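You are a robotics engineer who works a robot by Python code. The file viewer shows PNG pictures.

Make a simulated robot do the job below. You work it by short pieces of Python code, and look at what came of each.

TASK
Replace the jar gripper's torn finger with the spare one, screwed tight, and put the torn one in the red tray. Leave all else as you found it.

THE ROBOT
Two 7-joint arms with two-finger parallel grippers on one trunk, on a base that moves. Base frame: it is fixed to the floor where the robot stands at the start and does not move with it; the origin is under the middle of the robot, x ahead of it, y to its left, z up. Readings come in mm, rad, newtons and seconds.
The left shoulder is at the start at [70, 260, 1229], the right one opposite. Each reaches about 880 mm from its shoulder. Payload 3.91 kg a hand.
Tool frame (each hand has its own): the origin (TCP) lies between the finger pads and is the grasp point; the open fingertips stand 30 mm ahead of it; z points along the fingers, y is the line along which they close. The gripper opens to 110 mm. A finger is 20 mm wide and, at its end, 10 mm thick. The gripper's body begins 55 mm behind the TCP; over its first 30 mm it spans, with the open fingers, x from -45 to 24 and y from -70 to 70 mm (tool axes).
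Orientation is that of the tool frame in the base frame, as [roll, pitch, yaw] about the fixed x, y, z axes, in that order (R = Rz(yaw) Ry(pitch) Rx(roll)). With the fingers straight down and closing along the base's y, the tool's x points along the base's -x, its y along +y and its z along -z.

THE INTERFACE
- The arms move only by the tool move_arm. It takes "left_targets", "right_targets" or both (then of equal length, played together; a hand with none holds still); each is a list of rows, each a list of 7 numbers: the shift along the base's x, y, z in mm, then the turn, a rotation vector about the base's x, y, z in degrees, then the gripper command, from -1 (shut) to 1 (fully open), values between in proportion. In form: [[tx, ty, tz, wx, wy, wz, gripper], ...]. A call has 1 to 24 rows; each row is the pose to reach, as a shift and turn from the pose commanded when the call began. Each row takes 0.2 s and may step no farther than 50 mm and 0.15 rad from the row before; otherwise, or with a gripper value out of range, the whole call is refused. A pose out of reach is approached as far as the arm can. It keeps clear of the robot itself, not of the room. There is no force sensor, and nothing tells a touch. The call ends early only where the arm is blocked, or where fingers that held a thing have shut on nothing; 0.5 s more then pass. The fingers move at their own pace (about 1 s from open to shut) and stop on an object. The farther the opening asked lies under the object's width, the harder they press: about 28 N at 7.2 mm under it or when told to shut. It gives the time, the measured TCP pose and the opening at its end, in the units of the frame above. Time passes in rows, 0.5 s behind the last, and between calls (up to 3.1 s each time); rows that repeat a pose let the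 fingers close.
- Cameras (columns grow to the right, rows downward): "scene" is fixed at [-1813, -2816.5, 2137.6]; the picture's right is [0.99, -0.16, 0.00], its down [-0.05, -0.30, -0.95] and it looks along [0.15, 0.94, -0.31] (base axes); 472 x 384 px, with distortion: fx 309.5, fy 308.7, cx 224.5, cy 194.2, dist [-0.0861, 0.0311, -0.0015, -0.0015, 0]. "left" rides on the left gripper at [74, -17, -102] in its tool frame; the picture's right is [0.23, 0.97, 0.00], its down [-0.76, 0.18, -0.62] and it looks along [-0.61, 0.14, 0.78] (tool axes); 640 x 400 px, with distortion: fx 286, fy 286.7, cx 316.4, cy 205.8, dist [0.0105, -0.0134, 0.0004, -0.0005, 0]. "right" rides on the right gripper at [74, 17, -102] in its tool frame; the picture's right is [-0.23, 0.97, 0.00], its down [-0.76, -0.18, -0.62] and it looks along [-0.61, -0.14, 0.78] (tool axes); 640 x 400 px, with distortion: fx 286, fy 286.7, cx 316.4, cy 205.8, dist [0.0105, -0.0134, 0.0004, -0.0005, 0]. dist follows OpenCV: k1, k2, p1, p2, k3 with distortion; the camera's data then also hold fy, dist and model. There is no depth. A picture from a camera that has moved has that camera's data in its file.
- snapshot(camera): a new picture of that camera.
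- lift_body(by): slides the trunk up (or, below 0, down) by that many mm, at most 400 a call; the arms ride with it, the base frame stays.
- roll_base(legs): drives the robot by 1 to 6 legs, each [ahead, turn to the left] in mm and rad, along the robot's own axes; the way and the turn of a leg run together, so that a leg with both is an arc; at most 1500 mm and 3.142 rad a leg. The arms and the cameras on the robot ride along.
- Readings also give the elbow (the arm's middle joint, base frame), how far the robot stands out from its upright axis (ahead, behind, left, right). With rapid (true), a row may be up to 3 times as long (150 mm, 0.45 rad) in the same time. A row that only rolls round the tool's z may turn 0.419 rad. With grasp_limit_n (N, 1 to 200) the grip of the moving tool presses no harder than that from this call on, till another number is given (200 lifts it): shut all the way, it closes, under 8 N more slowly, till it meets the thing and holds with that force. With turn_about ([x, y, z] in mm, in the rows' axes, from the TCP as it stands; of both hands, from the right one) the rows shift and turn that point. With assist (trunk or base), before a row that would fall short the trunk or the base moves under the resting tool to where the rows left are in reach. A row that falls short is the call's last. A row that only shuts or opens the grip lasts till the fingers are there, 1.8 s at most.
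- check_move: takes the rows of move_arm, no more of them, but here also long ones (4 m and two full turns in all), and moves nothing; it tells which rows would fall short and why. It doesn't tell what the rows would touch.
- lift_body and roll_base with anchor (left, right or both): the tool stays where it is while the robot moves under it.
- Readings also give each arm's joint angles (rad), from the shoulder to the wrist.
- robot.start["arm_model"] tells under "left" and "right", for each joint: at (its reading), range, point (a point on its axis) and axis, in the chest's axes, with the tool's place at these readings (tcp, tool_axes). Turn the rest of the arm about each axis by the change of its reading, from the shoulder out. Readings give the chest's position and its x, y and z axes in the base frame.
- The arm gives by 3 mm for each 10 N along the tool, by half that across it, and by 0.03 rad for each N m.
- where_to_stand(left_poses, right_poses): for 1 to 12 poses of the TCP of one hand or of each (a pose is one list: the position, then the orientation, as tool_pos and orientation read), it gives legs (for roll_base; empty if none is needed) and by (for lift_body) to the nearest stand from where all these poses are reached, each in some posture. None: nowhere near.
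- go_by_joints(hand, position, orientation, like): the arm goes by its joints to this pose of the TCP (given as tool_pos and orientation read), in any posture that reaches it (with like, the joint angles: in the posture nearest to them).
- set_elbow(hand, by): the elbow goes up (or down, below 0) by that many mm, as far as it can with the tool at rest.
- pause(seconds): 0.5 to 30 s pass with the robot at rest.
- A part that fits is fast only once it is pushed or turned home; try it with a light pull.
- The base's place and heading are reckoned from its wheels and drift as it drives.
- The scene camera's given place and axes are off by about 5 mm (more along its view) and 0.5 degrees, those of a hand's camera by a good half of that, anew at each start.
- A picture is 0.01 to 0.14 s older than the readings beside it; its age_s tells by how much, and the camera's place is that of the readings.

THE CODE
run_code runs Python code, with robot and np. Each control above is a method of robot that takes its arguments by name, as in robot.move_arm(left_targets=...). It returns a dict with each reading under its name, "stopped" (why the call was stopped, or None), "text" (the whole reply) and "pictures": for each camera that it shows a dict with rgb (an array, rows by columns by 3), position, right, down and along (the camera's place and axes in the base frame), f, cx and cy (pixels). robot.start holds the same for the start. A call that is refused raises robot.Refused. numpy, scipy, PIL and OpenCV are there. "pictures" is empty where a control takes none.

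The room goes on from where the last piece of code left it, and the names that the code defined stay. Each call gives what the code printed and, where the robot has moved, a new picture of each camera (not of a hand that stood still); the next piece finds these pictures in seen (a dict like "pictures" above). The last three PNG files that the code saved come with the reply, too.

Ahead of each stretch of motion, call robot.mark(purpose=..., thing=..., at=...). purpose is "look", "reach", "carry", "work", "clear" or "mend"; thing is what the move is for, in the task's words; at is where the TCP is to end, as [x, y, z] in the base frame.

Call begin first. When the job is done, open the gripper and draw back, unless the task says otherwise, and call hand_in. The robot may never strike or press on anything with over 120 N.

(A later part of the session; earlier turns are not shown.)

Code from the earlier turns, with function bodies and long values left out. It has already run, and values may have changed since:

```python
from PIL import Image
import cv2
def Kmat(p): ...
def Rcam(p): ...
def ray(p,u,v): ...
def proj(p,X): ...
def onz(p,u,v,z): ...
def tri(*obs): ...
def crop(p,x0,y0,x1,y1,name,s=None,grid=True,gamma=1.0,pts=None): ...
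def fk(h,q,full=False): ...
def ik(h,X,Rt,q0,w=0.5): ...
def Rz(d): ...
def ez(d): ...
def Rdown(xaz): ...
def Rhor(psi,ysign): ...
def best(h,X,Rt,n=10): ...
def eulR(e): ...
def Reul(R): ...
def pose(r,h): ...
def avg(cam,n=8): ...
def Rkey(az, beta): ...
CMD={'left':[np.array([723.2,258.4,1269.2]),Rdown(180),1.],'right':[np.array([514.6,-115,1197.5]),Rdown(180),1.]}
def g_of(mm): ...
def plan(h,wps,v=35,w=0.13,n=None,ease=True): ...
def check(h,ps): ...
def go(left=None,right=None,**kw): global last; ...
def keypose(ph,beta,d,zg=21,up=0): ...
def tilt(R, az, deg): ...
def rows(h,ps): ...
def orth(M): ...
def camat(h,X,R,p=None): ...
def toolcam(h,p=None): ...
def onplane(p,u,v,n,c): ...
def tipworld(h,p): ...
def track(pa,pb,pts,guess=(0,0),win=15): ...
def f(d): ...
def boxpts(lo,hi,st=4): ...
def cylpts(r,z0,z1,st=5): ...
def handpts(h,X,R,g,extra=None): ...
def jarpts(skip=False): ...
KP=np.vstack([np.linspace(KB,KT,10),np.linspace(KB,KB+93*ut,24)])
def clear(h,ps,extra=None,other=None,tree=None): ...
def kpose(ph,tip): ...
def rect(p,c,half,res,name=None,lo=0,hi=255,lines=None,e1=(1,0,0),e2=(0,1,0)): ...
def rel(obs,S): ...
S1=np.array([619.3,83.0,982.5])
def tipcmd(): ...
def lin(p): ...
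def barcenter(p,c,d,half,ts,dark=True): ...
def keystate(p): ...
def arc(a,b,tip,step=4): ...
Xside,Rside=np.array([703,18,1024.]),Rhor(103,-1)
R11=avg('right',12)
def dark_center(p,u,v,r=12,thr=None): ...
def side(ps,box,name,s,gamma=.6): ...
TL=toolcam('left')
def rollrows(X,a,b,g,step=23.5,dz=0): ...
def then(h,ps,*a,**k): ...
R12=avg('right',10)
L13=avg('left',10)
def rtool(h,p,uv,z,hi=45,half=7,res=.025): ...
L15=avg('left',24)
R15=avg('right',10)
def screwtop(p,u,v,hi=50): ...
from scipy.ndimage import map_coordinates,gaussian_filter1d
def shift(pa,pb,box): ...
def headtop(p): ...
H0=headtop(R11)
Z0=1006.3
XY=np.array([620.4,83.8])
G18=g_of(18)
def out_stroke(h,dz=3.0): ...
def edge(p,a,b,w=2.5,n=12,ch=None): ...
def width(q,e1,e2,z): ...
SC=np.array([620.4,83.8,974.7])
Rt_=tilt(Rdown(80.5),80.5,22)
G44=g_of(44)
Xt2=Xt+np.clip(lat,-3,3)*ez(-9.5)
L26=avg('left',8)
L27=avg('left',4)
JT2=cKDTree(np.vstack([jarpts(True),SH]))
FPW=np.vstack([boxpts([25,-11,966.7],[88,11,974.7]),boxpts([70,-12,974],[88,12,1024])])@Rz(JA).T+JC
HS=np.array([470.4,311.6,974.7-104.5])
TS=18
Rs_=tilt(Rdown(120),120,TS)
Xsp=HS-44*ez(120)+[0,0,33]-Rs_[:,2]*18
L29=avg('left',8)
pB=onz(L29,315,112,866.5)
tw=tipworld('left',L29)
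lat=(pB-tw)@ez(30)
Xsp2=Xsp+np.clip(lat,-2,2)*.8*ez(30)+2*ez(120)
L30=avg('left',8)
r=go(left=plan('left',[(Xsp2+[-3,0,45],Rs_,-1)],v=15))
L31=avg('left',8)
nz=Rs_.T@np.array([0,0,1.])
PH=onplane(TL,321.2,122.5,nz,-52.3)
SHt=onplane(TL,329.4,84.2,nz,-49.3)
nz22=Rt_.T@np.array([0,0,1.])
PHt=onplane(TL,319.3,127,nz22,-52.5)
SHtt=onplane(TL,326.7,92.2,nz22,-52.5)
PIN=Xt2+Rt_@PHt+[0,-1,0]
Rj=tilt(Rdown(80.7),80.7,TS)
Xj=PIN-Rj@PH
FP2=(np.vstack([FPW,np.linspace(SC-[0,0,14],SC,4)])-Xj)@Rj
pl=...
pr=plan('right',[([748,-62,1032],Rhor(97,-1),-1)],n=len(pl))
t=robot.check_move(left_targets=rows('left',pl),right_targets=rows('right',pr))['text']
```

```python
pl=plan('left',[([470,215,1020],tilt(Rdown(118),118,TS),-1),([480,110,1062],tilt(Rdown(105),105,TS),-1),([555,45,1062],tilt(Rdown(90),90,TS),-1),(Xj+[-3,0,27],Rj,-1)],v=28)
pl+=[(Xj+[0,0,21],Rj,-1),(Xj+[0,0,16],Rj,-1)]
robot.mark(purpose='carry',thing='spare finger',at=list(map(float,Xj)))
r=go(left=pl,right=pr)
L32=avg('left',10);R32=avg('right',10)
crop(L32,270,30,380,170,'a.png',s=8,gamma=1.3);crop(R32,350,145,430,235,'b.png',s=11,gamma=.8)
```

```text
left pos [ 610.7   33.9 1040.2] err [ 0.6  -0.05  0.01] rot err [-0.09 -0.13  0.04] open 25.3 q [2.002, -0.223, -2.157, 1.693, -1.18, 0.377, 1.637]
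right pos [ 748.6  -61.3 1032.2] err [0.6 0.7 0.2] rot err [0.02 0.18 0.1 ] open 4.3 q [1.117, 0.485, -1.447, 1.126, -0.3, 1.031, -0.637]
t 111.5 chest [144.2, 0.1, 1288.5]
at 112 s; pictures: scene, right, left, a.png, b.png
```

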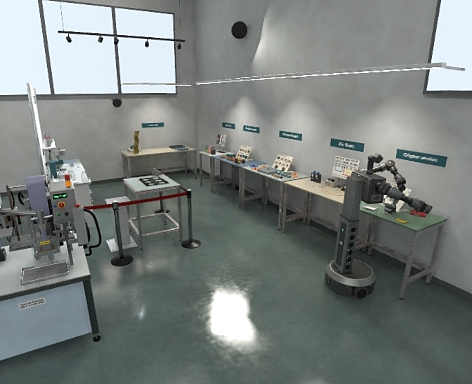

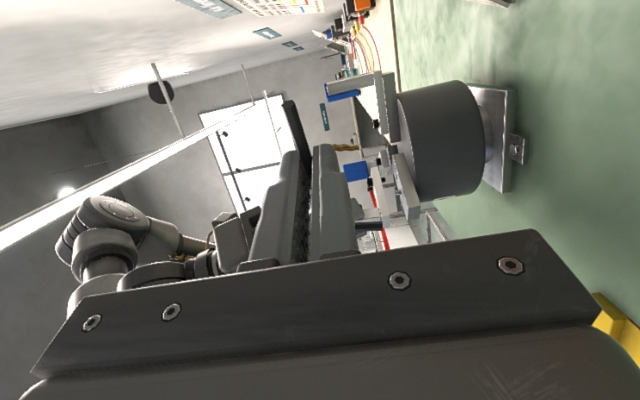

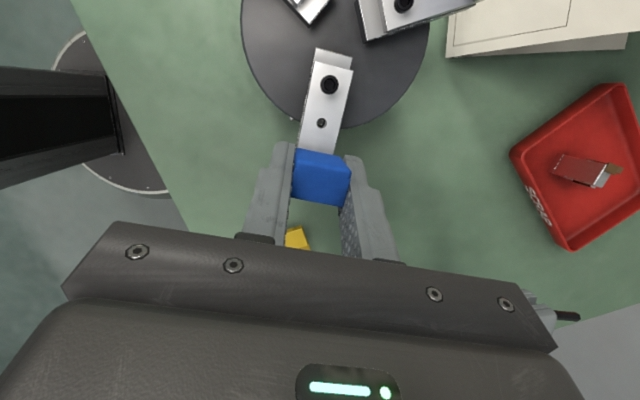

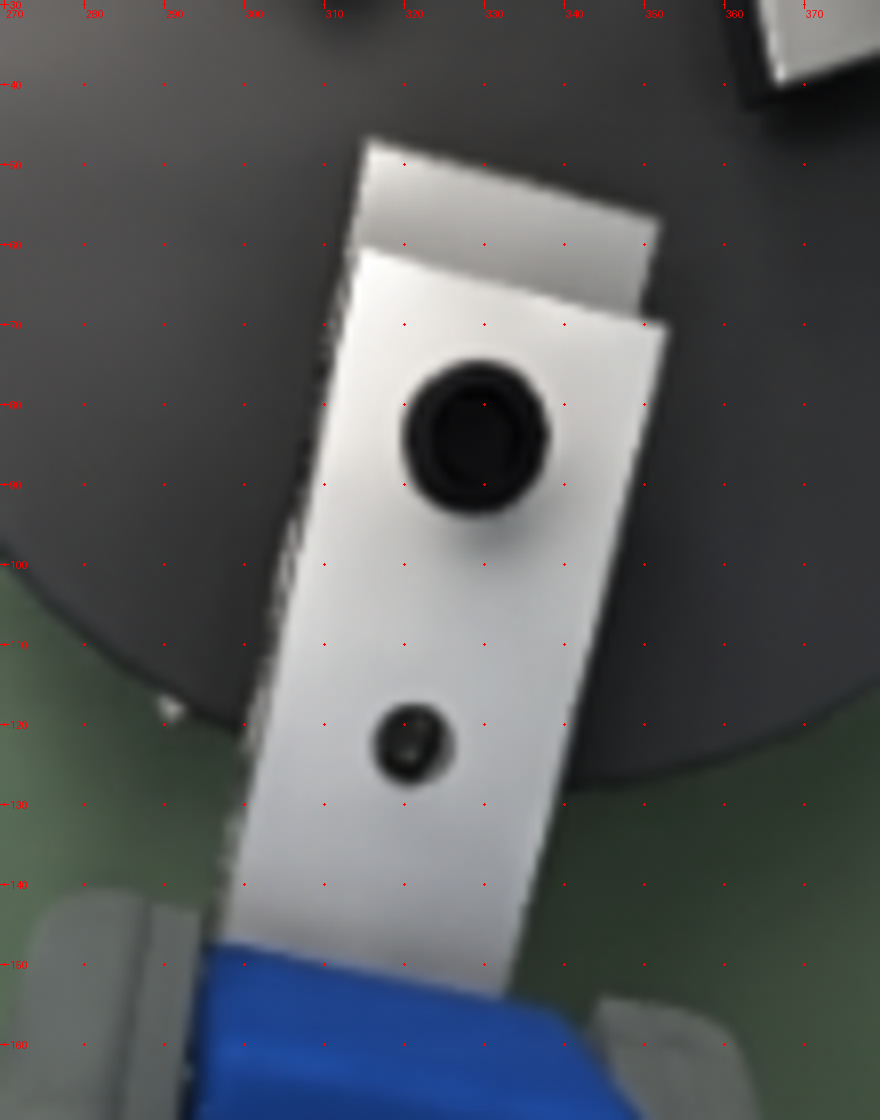

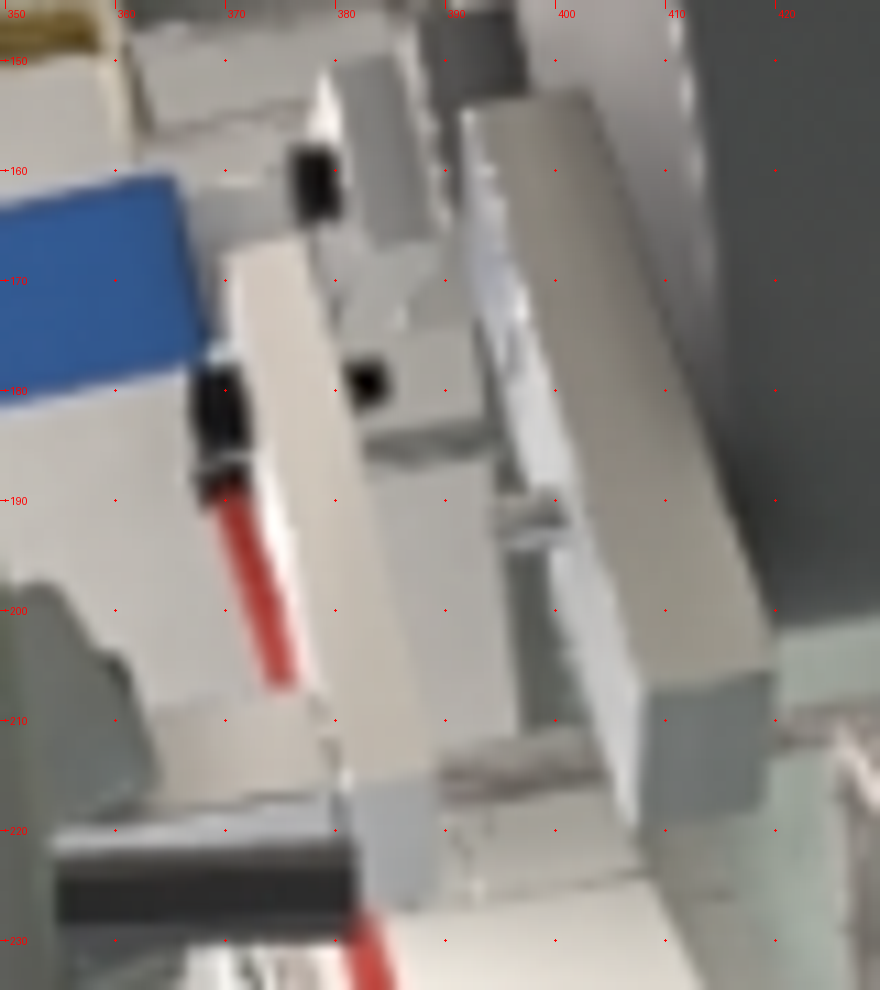

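```python
def isect(e1,e2):
    a,b=e1;c,d=e2;t=np.linalg.solve(np.array([b-a,c-d]).T,c-a);return a+(b-a)*t[0]
def lev(R): # tool camera, levelled: origin at the TCP
    return camat('left',np.zeros(3),R)
def jawframe(p,R,cl,cr,dl,dr,zj):
    cl=np.array(cl,float);cr=np.array(cr,float);q=lev(R)
    et=edge(p,cl+(cr-cl)*.12,cl+(cr-cl)*.88);er=edge(p,cr+np.array(dr)*2.5,cr+np.array(dr)*9,n=6);el=edge(p,cl+np.array(dl)*2.5,cl+np.array(dl)*9,n=6)
    a=np.mean([onz(q,*u,zj)@ez(80.5) for u in et]);l=np.mean([onz(q,*u,zj)@ez(-9.5) for u in el]);r_=np.mean([onz(q,*u,zj)@ez(-9.5) for u in er])
    d=onz(q,*et[1],zj)-onz(q,*et[0],zj)
    return np.array([a,(l+r_)/2]),r_-l,np.degrees(np.arctan2(d[1],d[0]))
def al(X): return np.array([X@ez(80.5),X@ez(-9.5)])
j,w,an=jawframe(L26,Rt_,(313.8,50.5),(353,60.8),(-.17,.98),(-.25,.97),-60.5);print(j,w,an)
PINJ=al(onz(lev(Rt_),319.3,127,-52.5))-j;HOLEJ=al(onz(lev(Rt_),326.7,92.2,-52.5))-j;print('pin rel jaw',PINJ,HOLEJ)
j,w,an=jawframe(L32,Rj,(315.3,46.7),(352.3,57),(-.17,.98),(-.25,.97),-76.3);print(j,w,an)
off=j+PINJ-al(Rj@PH);print('move by (along, lateral)',off,'screw',j+HOLEJ-al(Rj@SHt))
print(width(lev(Rj),edge(L31,(298,143),(313,66)),edge(L31,(334,149),(351,76)),-52.3),width(lev(Rt_),edge(L27,(298,143),(311,74),w=1.5),edge(L27,(333,149),(347.5,82)),-52.5))
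crop(L26,300,40,365,140,'a.png',s=10,gamma=1.3);crop(L32,308,110,335,136,'b.png',s=25,gamma=.5,pts=proj(lev(Rj),Rj@PH+[0,0,-16.5]))
```

```text
[69.75  0.56] 23.2894261948677 -9.320175754238555
pin rel jaw [-40.77  -0.42] [-21.09  -0.36]
[68.79  1.14] 23.275396955967096 -9.63472071230213
move by (along, lateral) [-0.1   0.36] screw [-1.25  0.87]
(21.65, 80.6) (21.71, 81.0)
at 112 s; pictures: a.png, b.png
```

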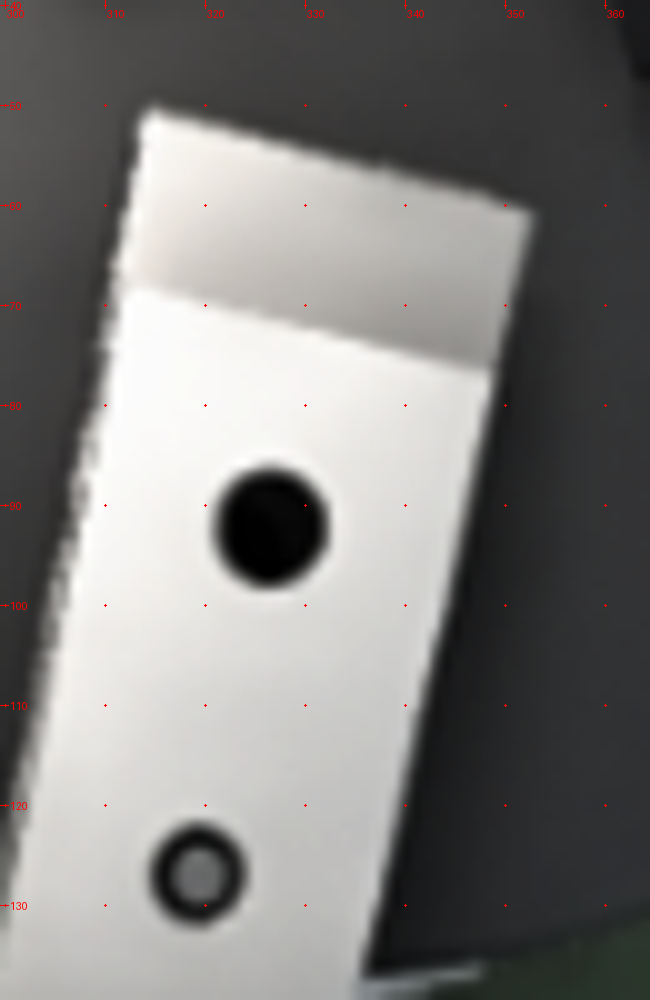

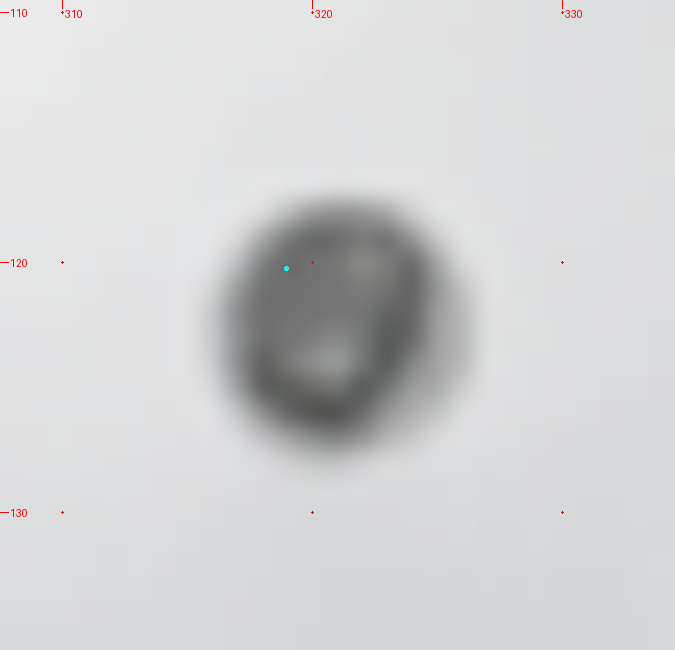

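```python
Xj2=Xj+.4*ez(-9.5)-.1*ez(80.5)
r=go(left=[(Xj2+[0,0,z],Rj,-1) for z in (13,10,8,6.5,5.5)])
L33=avg('left',10);R33=avg('right',10)
q=lev(Rj);cl,cr=[proj(q,onz(q,*u,-76.3)+[0,0,10.5]) for u in [(315.3,46.7),(352.3,57)]]
j,w,an=jawframe(L33,Rj,cl,cr,(-.17,.98),(-.25,.97),-65.8);print(j,w,an,'move by',j+PINJ-al(Rj@PH))
crop(L33,290,30,370,140,'a.png',s=8,gamma=.8);crop(R33,350,145,430,235,'b.png',s=10,gamma=.8)
```

```text
left pos [ 608.6   34.9 1030.2] err [-1.88  1.12  0.51] rot err [-0.09 -0.13  0.04] open 25.3 q [1.981, -0.229, -2.166, 1.686, -1.176, 0.361, 1.642]
t 112.9 chest [143.9, 0.0, 1288.5]
[69.53  1.52] 23.178716777897332 -9.548527078003671 move by [0.64 0.74]
at 113 s; pictures: scene, left, a.png, b.png
```

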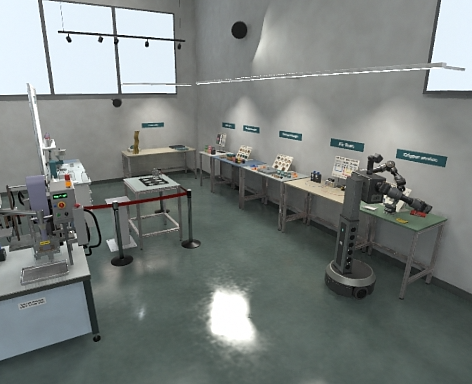

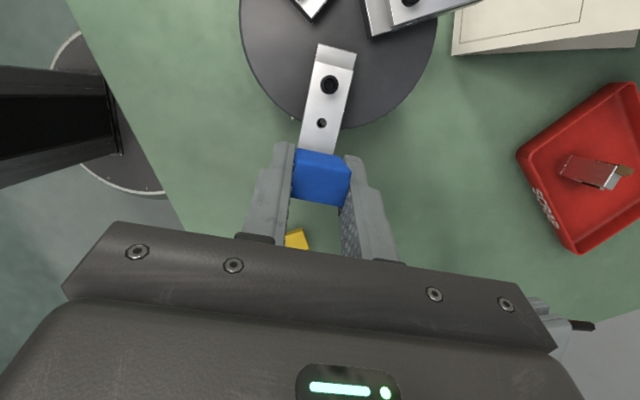

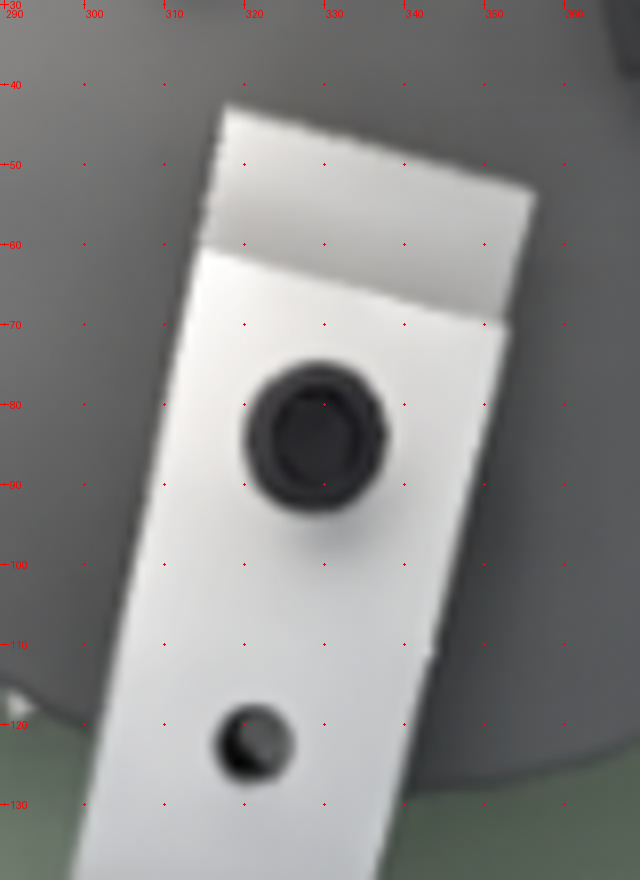

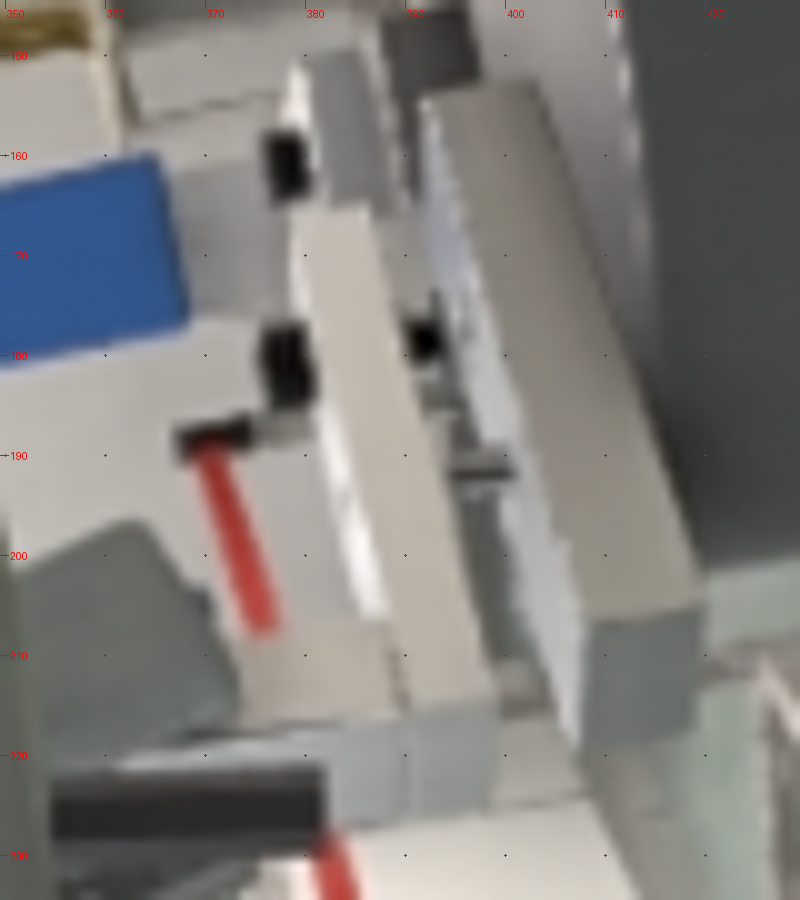

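```python
for zj in (-66,-68.8):
    j,w,an=jawframe(L33,Rj,(317.6,42.3),(356.6,53.5),(-.17,.98),(-.25,.97),zj);print(j,w,an,'move by',j+PINJ-al(Rj@PH))
print(al(onz(lev(Rj),322.3,121.3,-52.3-9.5))-al(Rj@PH))
Xj3=Xj2+1.0*ez(-9.5)+.4*ez(80.5)
r=go(left=[(Xj3+[0,0,z],Rj,-1) for z in (5.3,4.5,3,1.5)])
L34=avg('left',10);R34=avg('right',10)
crop(L34,290,30,370,140,'a.png',s=8,gamma=.8);crop(R34,350,145,430,235,'b.png',s=10,gamma=.8)
```

```text
[69.56  1.56] 23.22862819411602 -9.537586961946497 move by [0.67 0.77]
[70.02  1.84] 23.57765317215169 -9.537586961946511 move by [1.13 1.06]
[0.24 1.48]
left pos [ 611.2   34.1 1024.9] err [-0.33  0.09 -0.79] rot err [ 0.15 -0.11  0.06] open 25.3 q [1.97, -0.232, -2.173, 1.679, -1.175, 0.354, 1.639]
t 114.0 chest [143.9, 0.0, 1288.5]
at 114 s; pictures: scene, left, a.png, b.png
```

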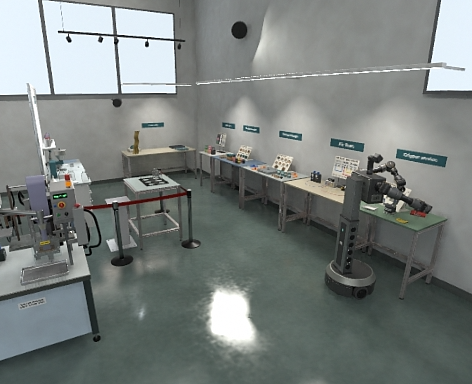

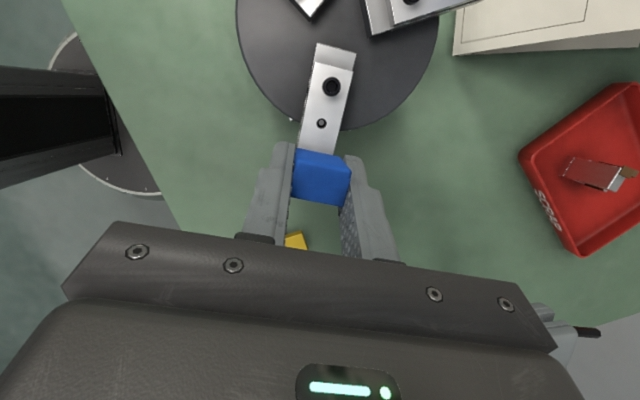

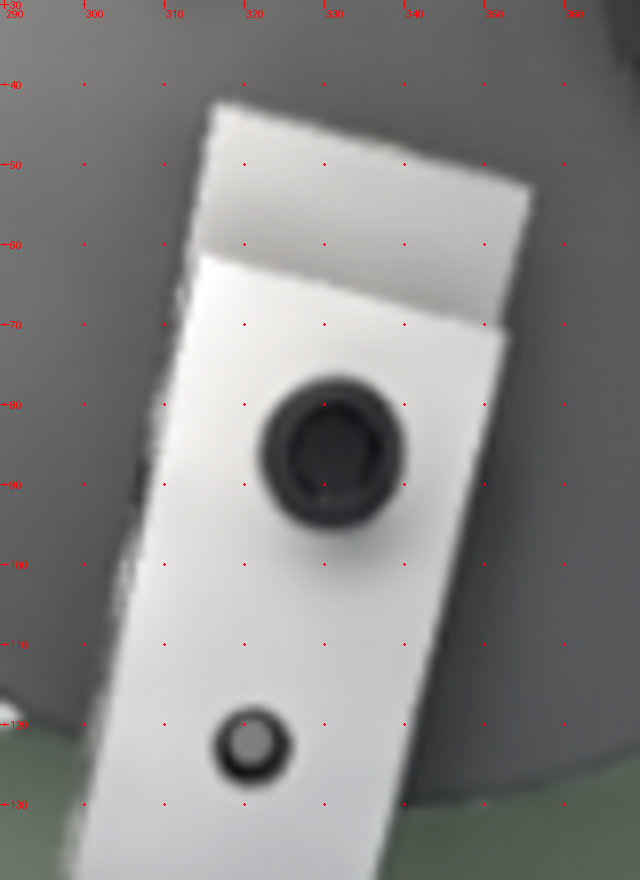

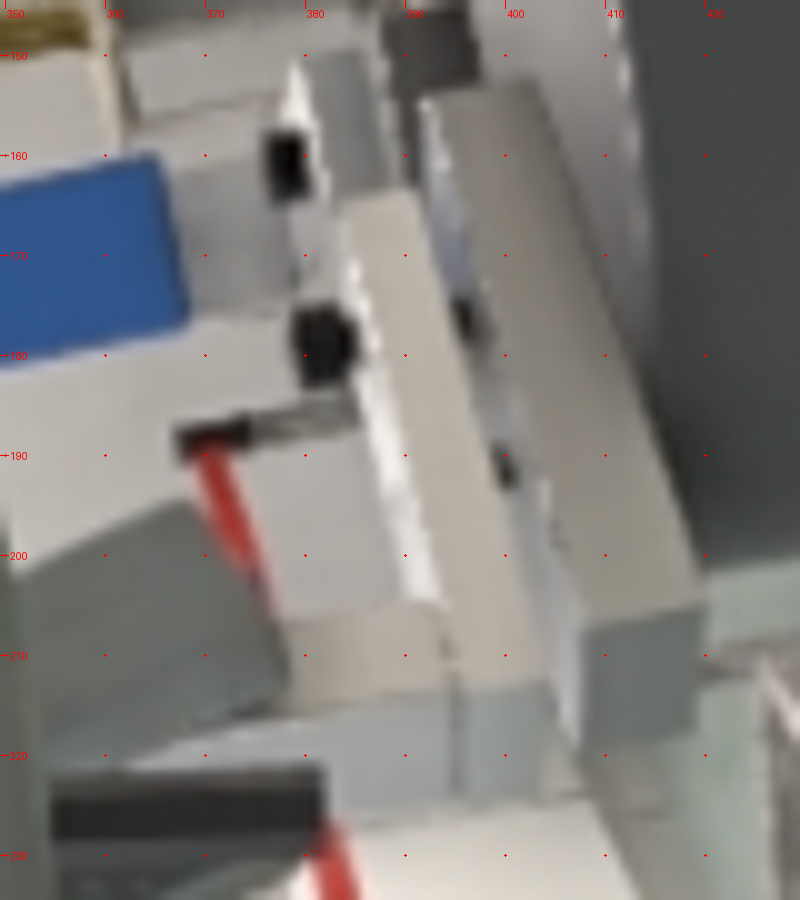

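```python
robot.mark(purpose='work',thing='spare finger',at=list(map(float,Xj3+[0,0,-5])))
r=go(left=[(Xj3+[0,0,z],Rj,-1) for z in (0,-2,-3.5,-5)])
L35=avg('left',10);R35=avg('right',10)
crop(L35,290,30,370,140,'a.png',s=8,gamma=.8);crop(R35,350,145,430,235,'b.png',s=10,gamma=.8)
```

```text
left pos [ 611.2   33.2 1021.8] err [-0.33 -0.81  2.61] rot err [ 0.49 -0.17  0.17] open 25.3 q [1.962, -0.239, -2.18, 1.67, -1.178, 0.349, 1.639]
t 115.0 chest [143.5, -1.0, 1288.3]
at 115 s; pictures: scene, left, a.png, b.png
```

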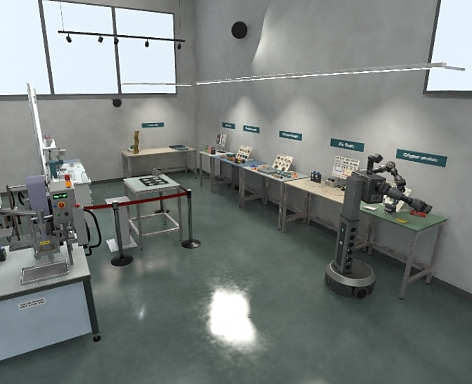

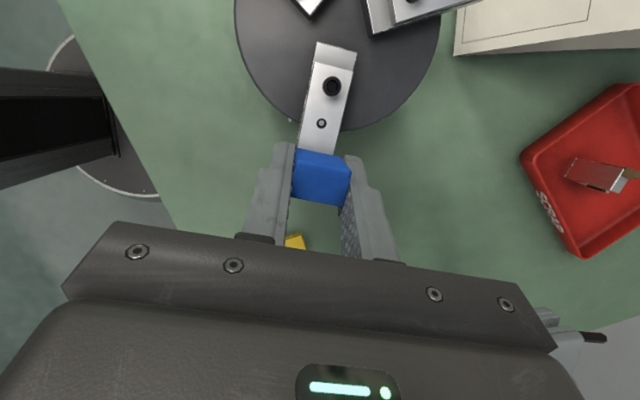

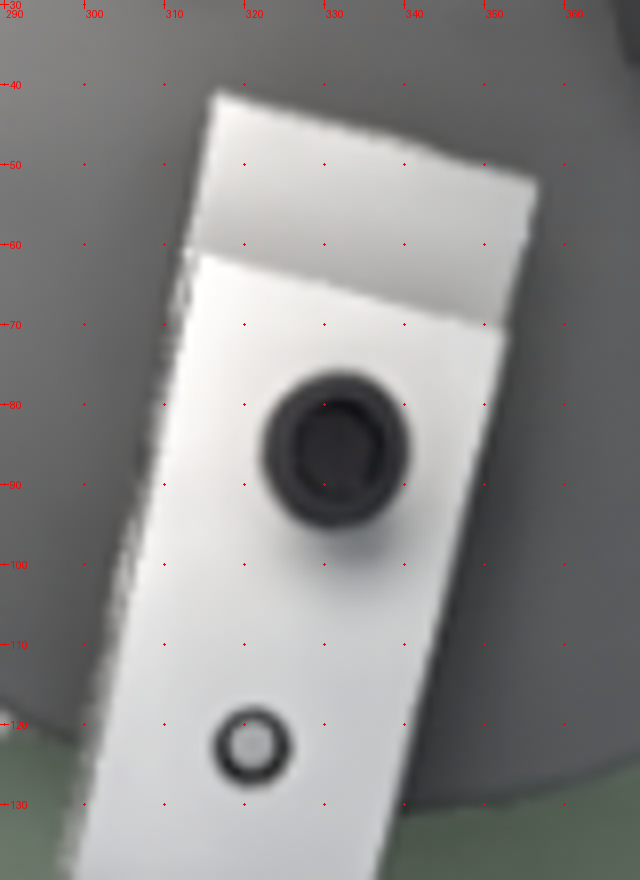

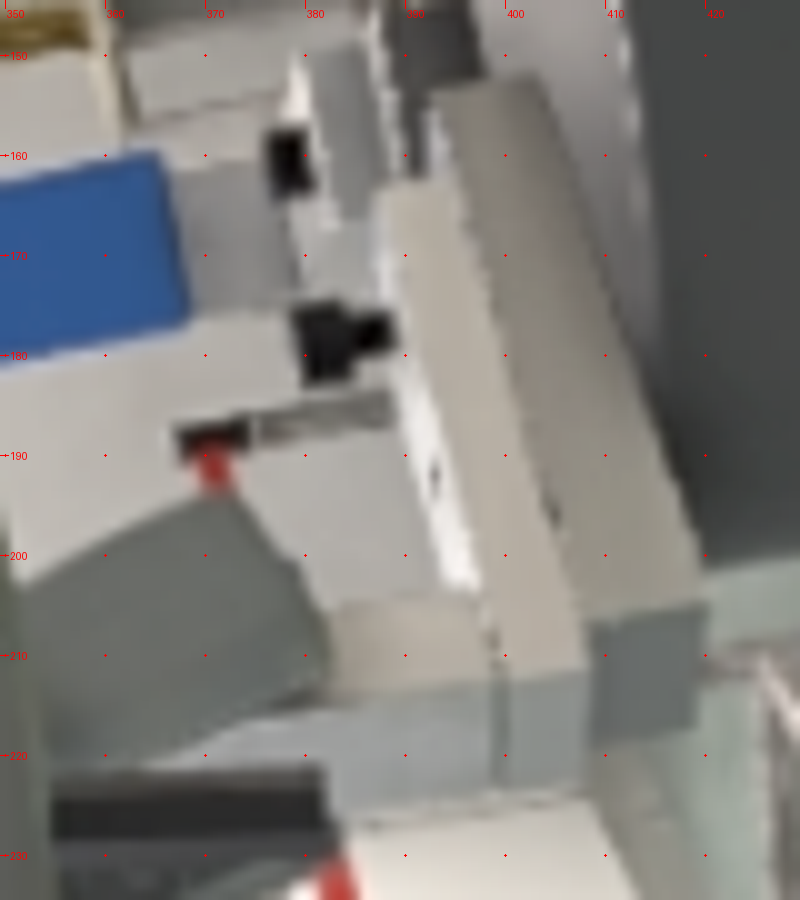

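```python
G38=g_of(38);Xtop=np.r_[XY,1020.]
pl=[(Xj3+[0,0,-3],Rj,-1),(Xj3+[0,0,-3],Rj,G38)]
pl=then('left',pl,[([617.5,68,1026],tilt(Rdown(80.7),80.7,6),G38),(Xtop+[0,0,2],Rdown(88),g_of(28))],v=18,w=.1)
pl+=rollrows(Xtop+[0,0,2],88,154,G18)+[(np.r_[XY,1016.],Rdown(154),G18),(np.r_[XY,1012.],Rdown(154),G18),(np.r_[XY,1010.],Rdown(154),G18)]
pr=[tuple(CMD['right'])]*4+plan('right',[(Xside,Rside,-1)],n=len(pl)-4)
clear('left',pl,None,pr);clear('right',pr,KP,pl)
robot.mark(purpose='clear',thing='spare finger',at=list(map(float,Xj3+[0,0,-3])))
r=go(left=pl[:2])
robot.mark(purpose='reach',thing='screw',at=[620.4,83.8,1010.])
r=go(left=pl[2:],right=pr[2:])
L36=avg('left',16);R36=avg('right',10)
try: print(shift(R12,R36,(398,100,470,235)),headtop(R36)-H0)
except Exception as ex: print(ex)
side([L13,L36],(285,135,345,195),'a.png',11,.5);side([R15,R36],(365,160,420,220),'b.png',11)
```

```text
left clearance jar/table/other hand
[[  0   6   6   6  13  20  19  16  11  11  10   9   7]
 [131 131 133 135 136 135 133 133 133 133 127 123 121]
 [ 64  64  64  69  71  69  63  72  75  65  54  45  40]]
right clearance jar/table/other hand
[[ 88  88  88  88  82  72  61  51  42  33  25  18  14]
 [103 103 103 103 102 102 100 100  98  98  96  96  95]
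 [ 33  33  36  48  59  66  63  68  62  53  42  31  26]]
left pos [ 612.1   32.9 1021. ] err [ 0.57 -1.11 -0.19] rot err [ 0.07 -0.21  0.08] open 38.6 q [1.96, -0.234, -2.176, 1.672, -1.173, 0.347, 1.637]
t 115.9 chest [143.9, -0.7, 1288.2]
left pos [ 619.6   83.  1010. ] err [-0.8 -0.8  0. ] rot err [ 0.13  0.19 -0.1 ] open 18.5 q [1.845, 0.164, -2.035, 1.855, -1.096, 0.148, 2.78]
right pos [ 702.6   19.  1025.1] err [-0.4  1.   1.1] rot err [0.1  0.02 0.01] open 4.3 q [1.1, 0.377, -1.477, 1.203, -0.305, 0.935, -0.656]
t 118.5 chest [144.1, -0.1, 1287.3]
[0.12 1.54] 4.8500000000000005
at 119 s; pictures: scene, right, left, a.png, b.png
```

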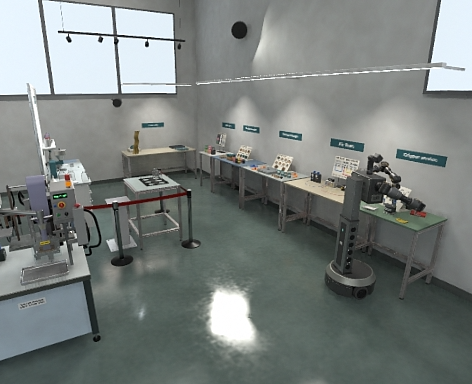

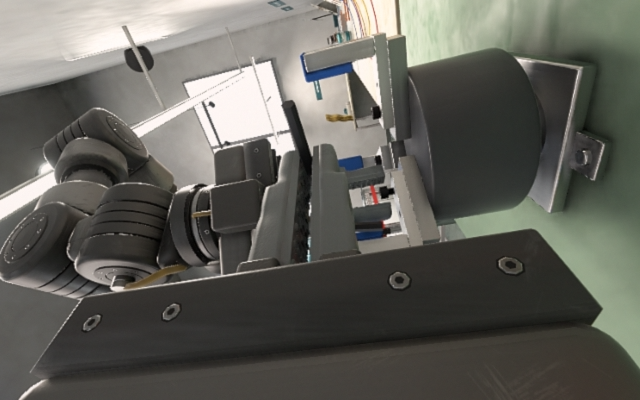

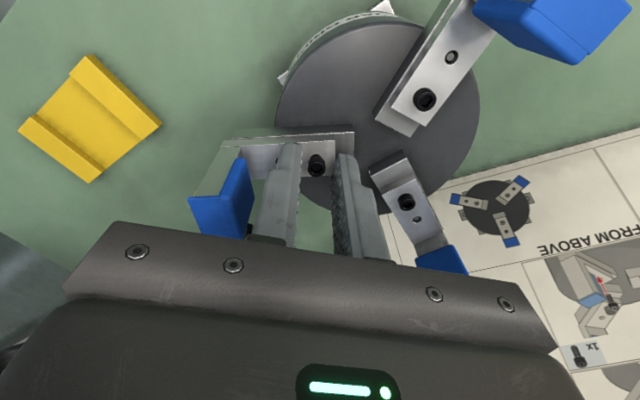

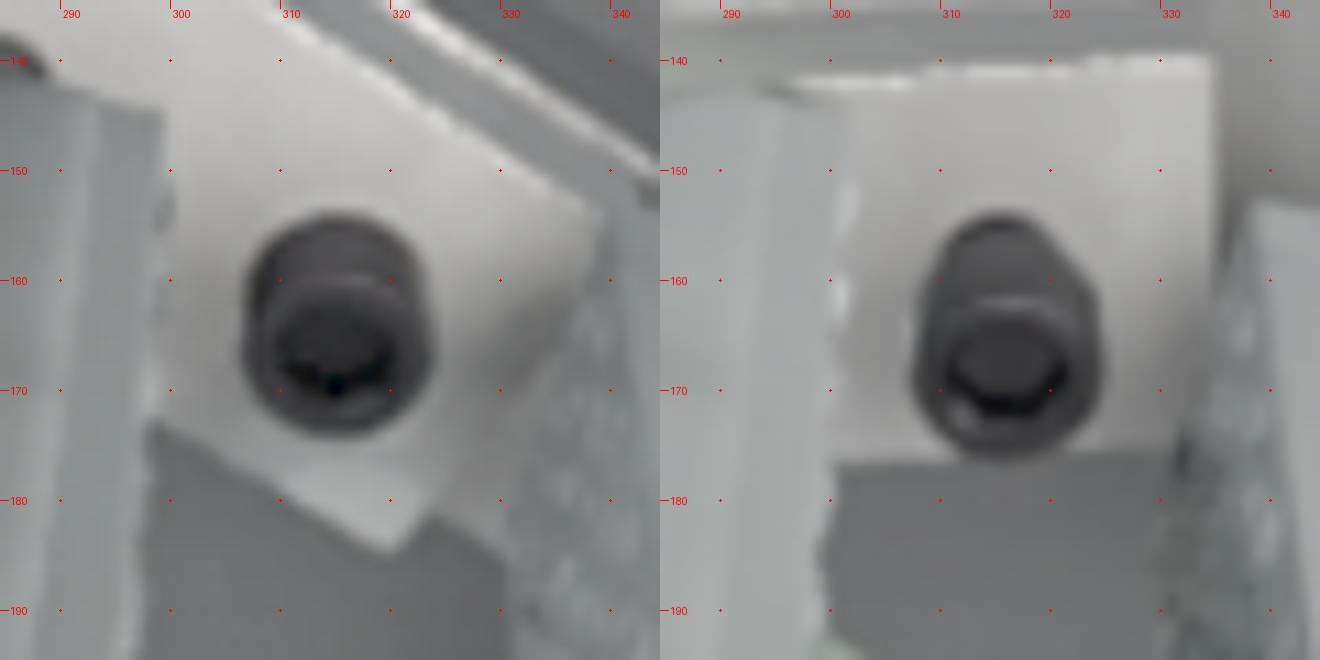

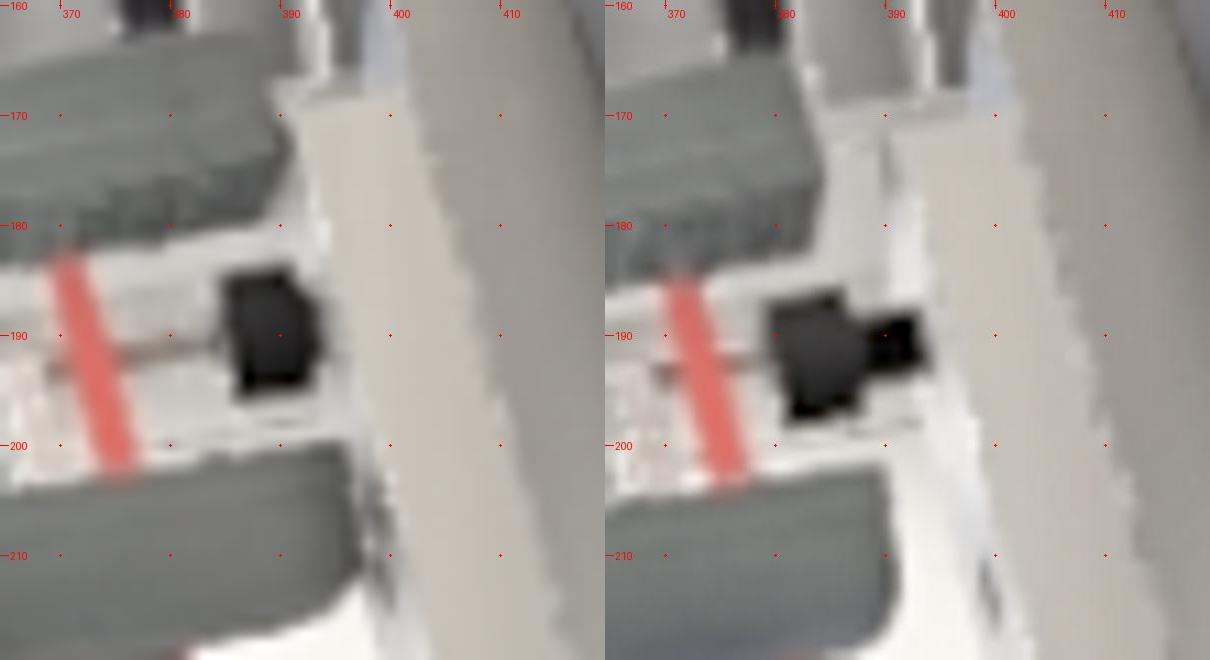

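```python
XY=np.array([620.7,83.6])
def in_stroke(h,to=-170,back=True):
    z=max(Z0+h-1.2,1006.3);X=np.r_[XY,z];dz=max(-1.3,1006.0-z)
    pl=[(X,Rdown(154),-1)]+rollrows(X,154,to,-1,dz=dz);Xe=pl[-1][0];pl+=[(Xe,Rdown(to),-1),(Xe,Rdown(to),G18)]
    go(left=pl)
    if not back: return
    Xn=np.r_[XY,max(Z0+h-.9-1.2,1006.3)]
    go(left=rollrows(Xn+[0,0,.3],to,154,G18,dz=-.3))
    Rp=avg('right',4);Lp=avg('left',8);hh=headtop(Rp)-H0;print('head up',hh,dark_center(Lp,316,165,13));return hh,Lp,Rp
robot.mark(purpose='work',thing='screw',at=[620.7,83.6,1008.])
h,La,Ra=in_stroke(4.9);INS=[(h,La,Ra)]
side([L36,La],(285,135,345,195),'a.png',11,.5);side([R36,Ra],(365,160,420,220),'b.png',11)
```

```text
left pos [ 619.9   83.5 1009. ] err [-0.8 -0.1  0.3] rot err [-0.35 -0.18  0.  ] open 17.6 q [1.988, 0.073, -2.281, 1.883, -0.812, 0.206, -2.798]
t 122.7 chest [145.1, 0.4, 1288.1]
left pos [ 619.2   83.7 1009. ] err [-1.5  0.1 -0.1] rot err [-0.07 -0.09  0.07] open 17.6 q [1.759, 0.197, -1.908, 1.843, -1.234, 0.098, 2.752]
t 126.2 chest [145.1, 0.7, 1288.5]
head up 3.4499999999999997 [314.81 166.31]
at 126 s; pictures: scene, a.png, b.png
```

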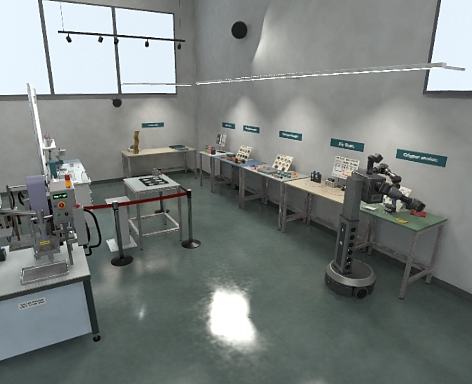

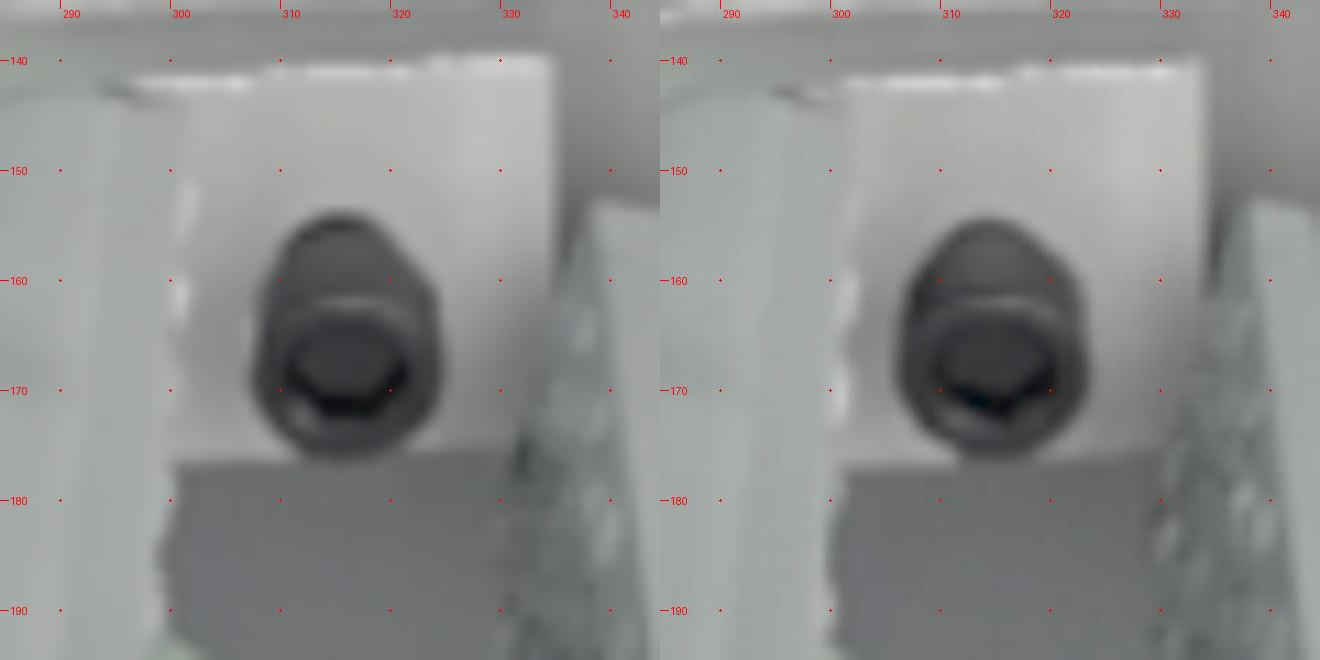

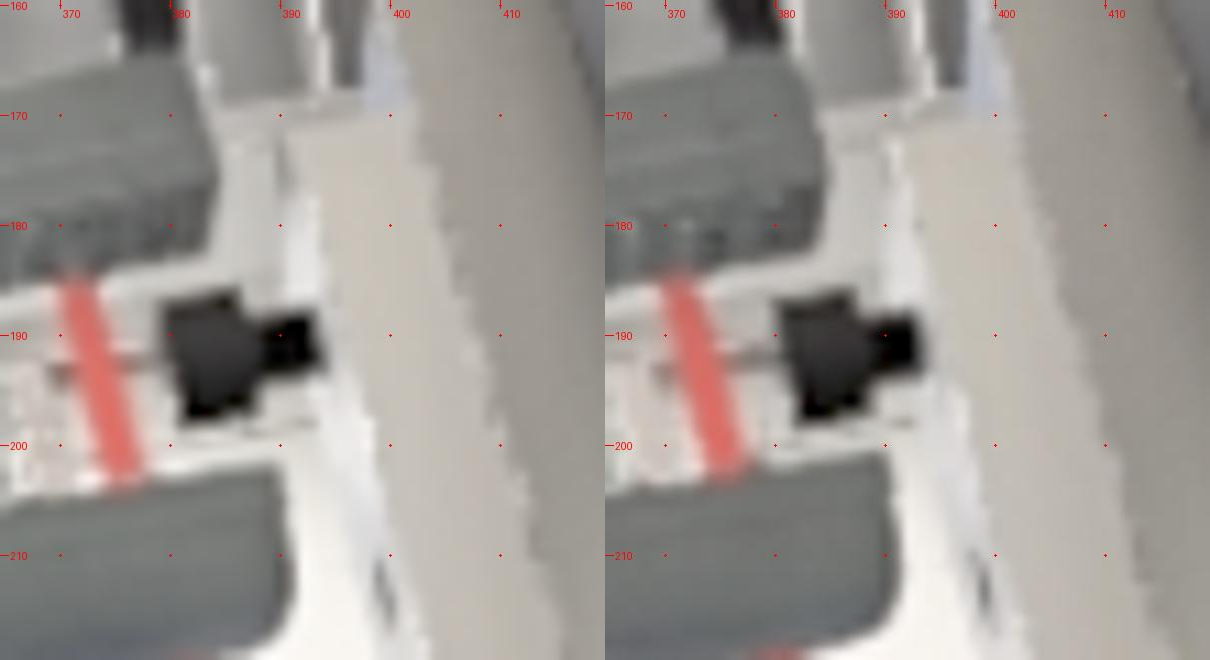

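```python
for h0 in (4.0,3.1,2.2):
    h,La,Ra=in_stroke(h0);INS.append((h,La,Ra))
    if h>h0-.2 or h<.6: break
side([L36]+[a[1] for a in INS],(300,148,330,182),'a.png',10,.45);side([R36]+[a[2] for a in INS]+[R11],(374,175,402,210),'b.png',9)
```

```text
left pos [ 618.9   81.6 1008. ] err [-1.8 -2.   0.2] rot err [-0.04  0.05 -0.17] open 17.9 q [1.981, 0.075, -2.269, 1.876, -0.829, 0.211, -2.806]
t 130.3 chest [144.8, 0.5, 1288.0]
left pos [ 620.2   83.7 1008.4] err [-0.5  0.1  0.2] rot err [ 0.19 -0.09  0.01] open 17.9 q [1.765, 0.19, -1.911, 1.838, -1.234, 0.105, 2.751]
t 133.5 chest [143.0, 0.7, 1286.6]
head up 2.9 [315.89 164.94]
left pos [ 621.2   83.3 1007.3] err [ 0.5 -0.3  0.4] rot err [0.09 0.02 0.06] open 18.2 q [1.974, 0.077, -2.264, 1.873, -0.838, 0.208, -2.808]
t 138.2 chest [143.2, 0.5, 1288.0]
left pos [ 621.1   83.  1007. ] err [ 0.4 -0.6 -0.3] rot err [ 0.09 -0.3   0.18] open 18.2 q [1.747, 0.195, -1.892, 1.834, -1.253, 0.089, 2.747]
t 141.5 chest [143.2, 0.5, 1287.6]
head up 1.7999999999999998 [315.79 165.32]
left pos [ 620.8   83.3 1007. ] err [ 0.1 -0.3  1. ] rot err [-0.11  0.1  -0.28] open 17.8 q [1.988, 0.065, -2.299, 1.876, -0.796, 0.211, -2.801]
t 145.4 chest [144.1, -0.3, 1290.7]
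left pos [ 621.6   82.7 1007.2] err [ 0.9 -0.9  0.8] rot err [ 0.26 -0.06  0.07] open 17.8 q [1.756, 0.188, -1.916, 1.829, -1.229, 0.098, 2.745]
t 148.7 chest [144.1, 0.6, 1290.5]
head up 1.0 [316.3 163.6]
at 149 s; pictures: scene, a.png, b.png
```

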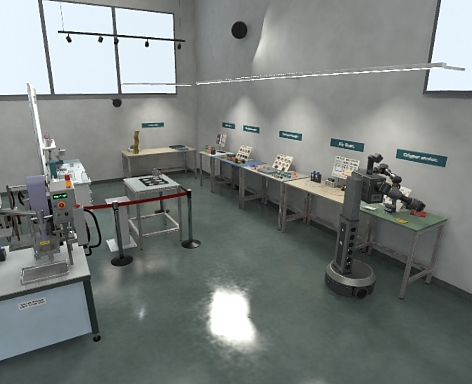

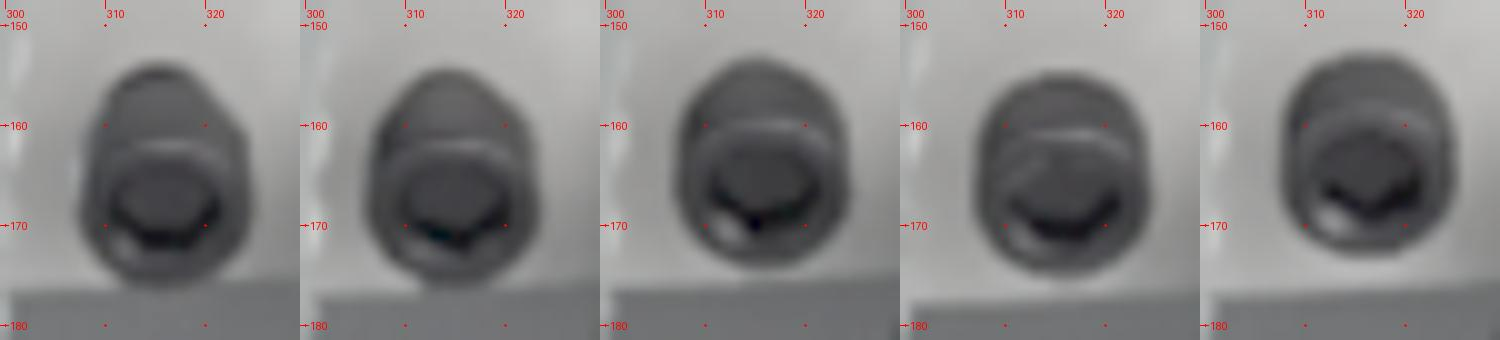

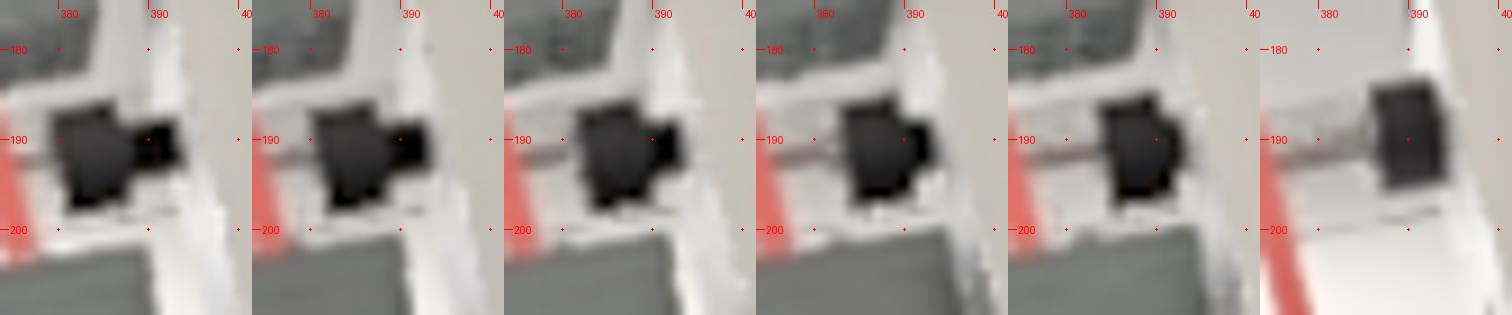

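```python
def hexangle(p,R,uv0,zt,show=False):
    """azimuth (mod 60) of the socket's corners; zt: head top below the TCP; uv0: rough pixel of the top's centre"""
    q=lev(R);g=p['f32'].mean(2);C=onz(q,*uv0,zt);far=np.degrees(np.arctan2(*(C-q['position'])[[1,0]]))
    def samp(C,a,rs):
        uv=proj(q,C+np.array(rs)[:,None]*ez(a));return map_coordinates(g,[uv[:,1],uv[:,0]],order=3)
    rs=np.arange(3.2,7,.04);A=far+np.arange(-90,91,10)
    for it in range(3):
        e=[]
        for a in A:
            v=samp(C,a,rs);e.append(rs[np.argmax(gaussian_filter1d(v,4,order=1))])
        s=np.linalg.lstsq(np.array([[*ez(a)[:2],1] for a in A]),e,rcond=None)[0];C=C+[s[0],s[1],0]
    A=far+np.arange(-88.5,90,3);v=np.array([np.log(samp(C,a,np.arange(2.3,3.11,.1)).mean()+8) for a in A]);t=np.radians(A)
    B=np.c_[np.cos(6*t),np.sin(6*t),np.vander(t-t.mean(),3)];c=np.linalg.lstsq(B,v,rcond=None)[0]
    ang=(np.degrees(np.arctan2(-c[1],-c[0]))/6)%60
    q['f32']=p['f32'];im=rect(q,C,6,.035,hi=50).copy();n=im.shape[0]
    for k in range(6):
        d=ez(ang+60*k)[:2]*[1,-1];cv2.line(im,tuple(map(int,n/2+d*3.7/.035)),tuple(map(int,n/2+d*5.5/.035)),(255,0,0),1)
    print('hex',round(ang,1),'amp',round(np.hypot(*c[:2]),2),'r',round(s[2],2));return ang,im
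h,La,Ra=in_stroke(1.3);INS.append((h,La,Ra))
ims=[hexangle(p,Rdown(154),dark_center(p,316,165,13)+[0,2.8],-28.2)[1] for p in [L36]+[a[1] for a in INS]]
ims+=[hexangle(p,Rdown(a),dark_center(p,315,v,13)+[0,2.8],-28.2)[1] for p,a,v in [(L13,-168,164),(L15,152,169)]]
Image.fromarray(np.vstack([np.hstack(ims[:4]),np.hstack(ims[4:])])).save('a.png')
side([INS[-2][2],Ra,R11],(374,175,402,210),'b.png',14)
```

```text
left pos [ 619.5   83.6 1006.3] err [-1.2  0.   0.3] rot err [ 0.    0.18 -0.23] open 17.8 q [1.976, 0.073, -2.274, 1.874, -0.826, 0.208, -2.81]
t 153.0 chest [143.9, 0.5, 1290.7]
left pos [ 619.4   81.1 1005.9] err [-1.3 -2.5 -0.4] rot err [ 0.03 -0.01  0.18] open 17.8 q [1.763, 0.19, -1.918, 1.838, -1.225, 0.101, 2.752]
t 156.3 chest [144.1, -0.0, 1286.8]
head up 0.09999999999999999 [316.46 164.47]
hex 27.5 amp 0.16 r 4.63
hex 52.3 amp 0.08 r 4.67
hex 35.3 amp 0.23 r 4.65
hex 28.8 amp 0.06 r 4.72
hex 39.8 amp 0.22 r 4.67
hex 32.3 amp 0.22 r 4.67
hex 20.8 amp 0.1 r 4.6
hex 41.0 amp 0.16 r 4.71
at 156 s; pictures: scene, a.png, b.png
```

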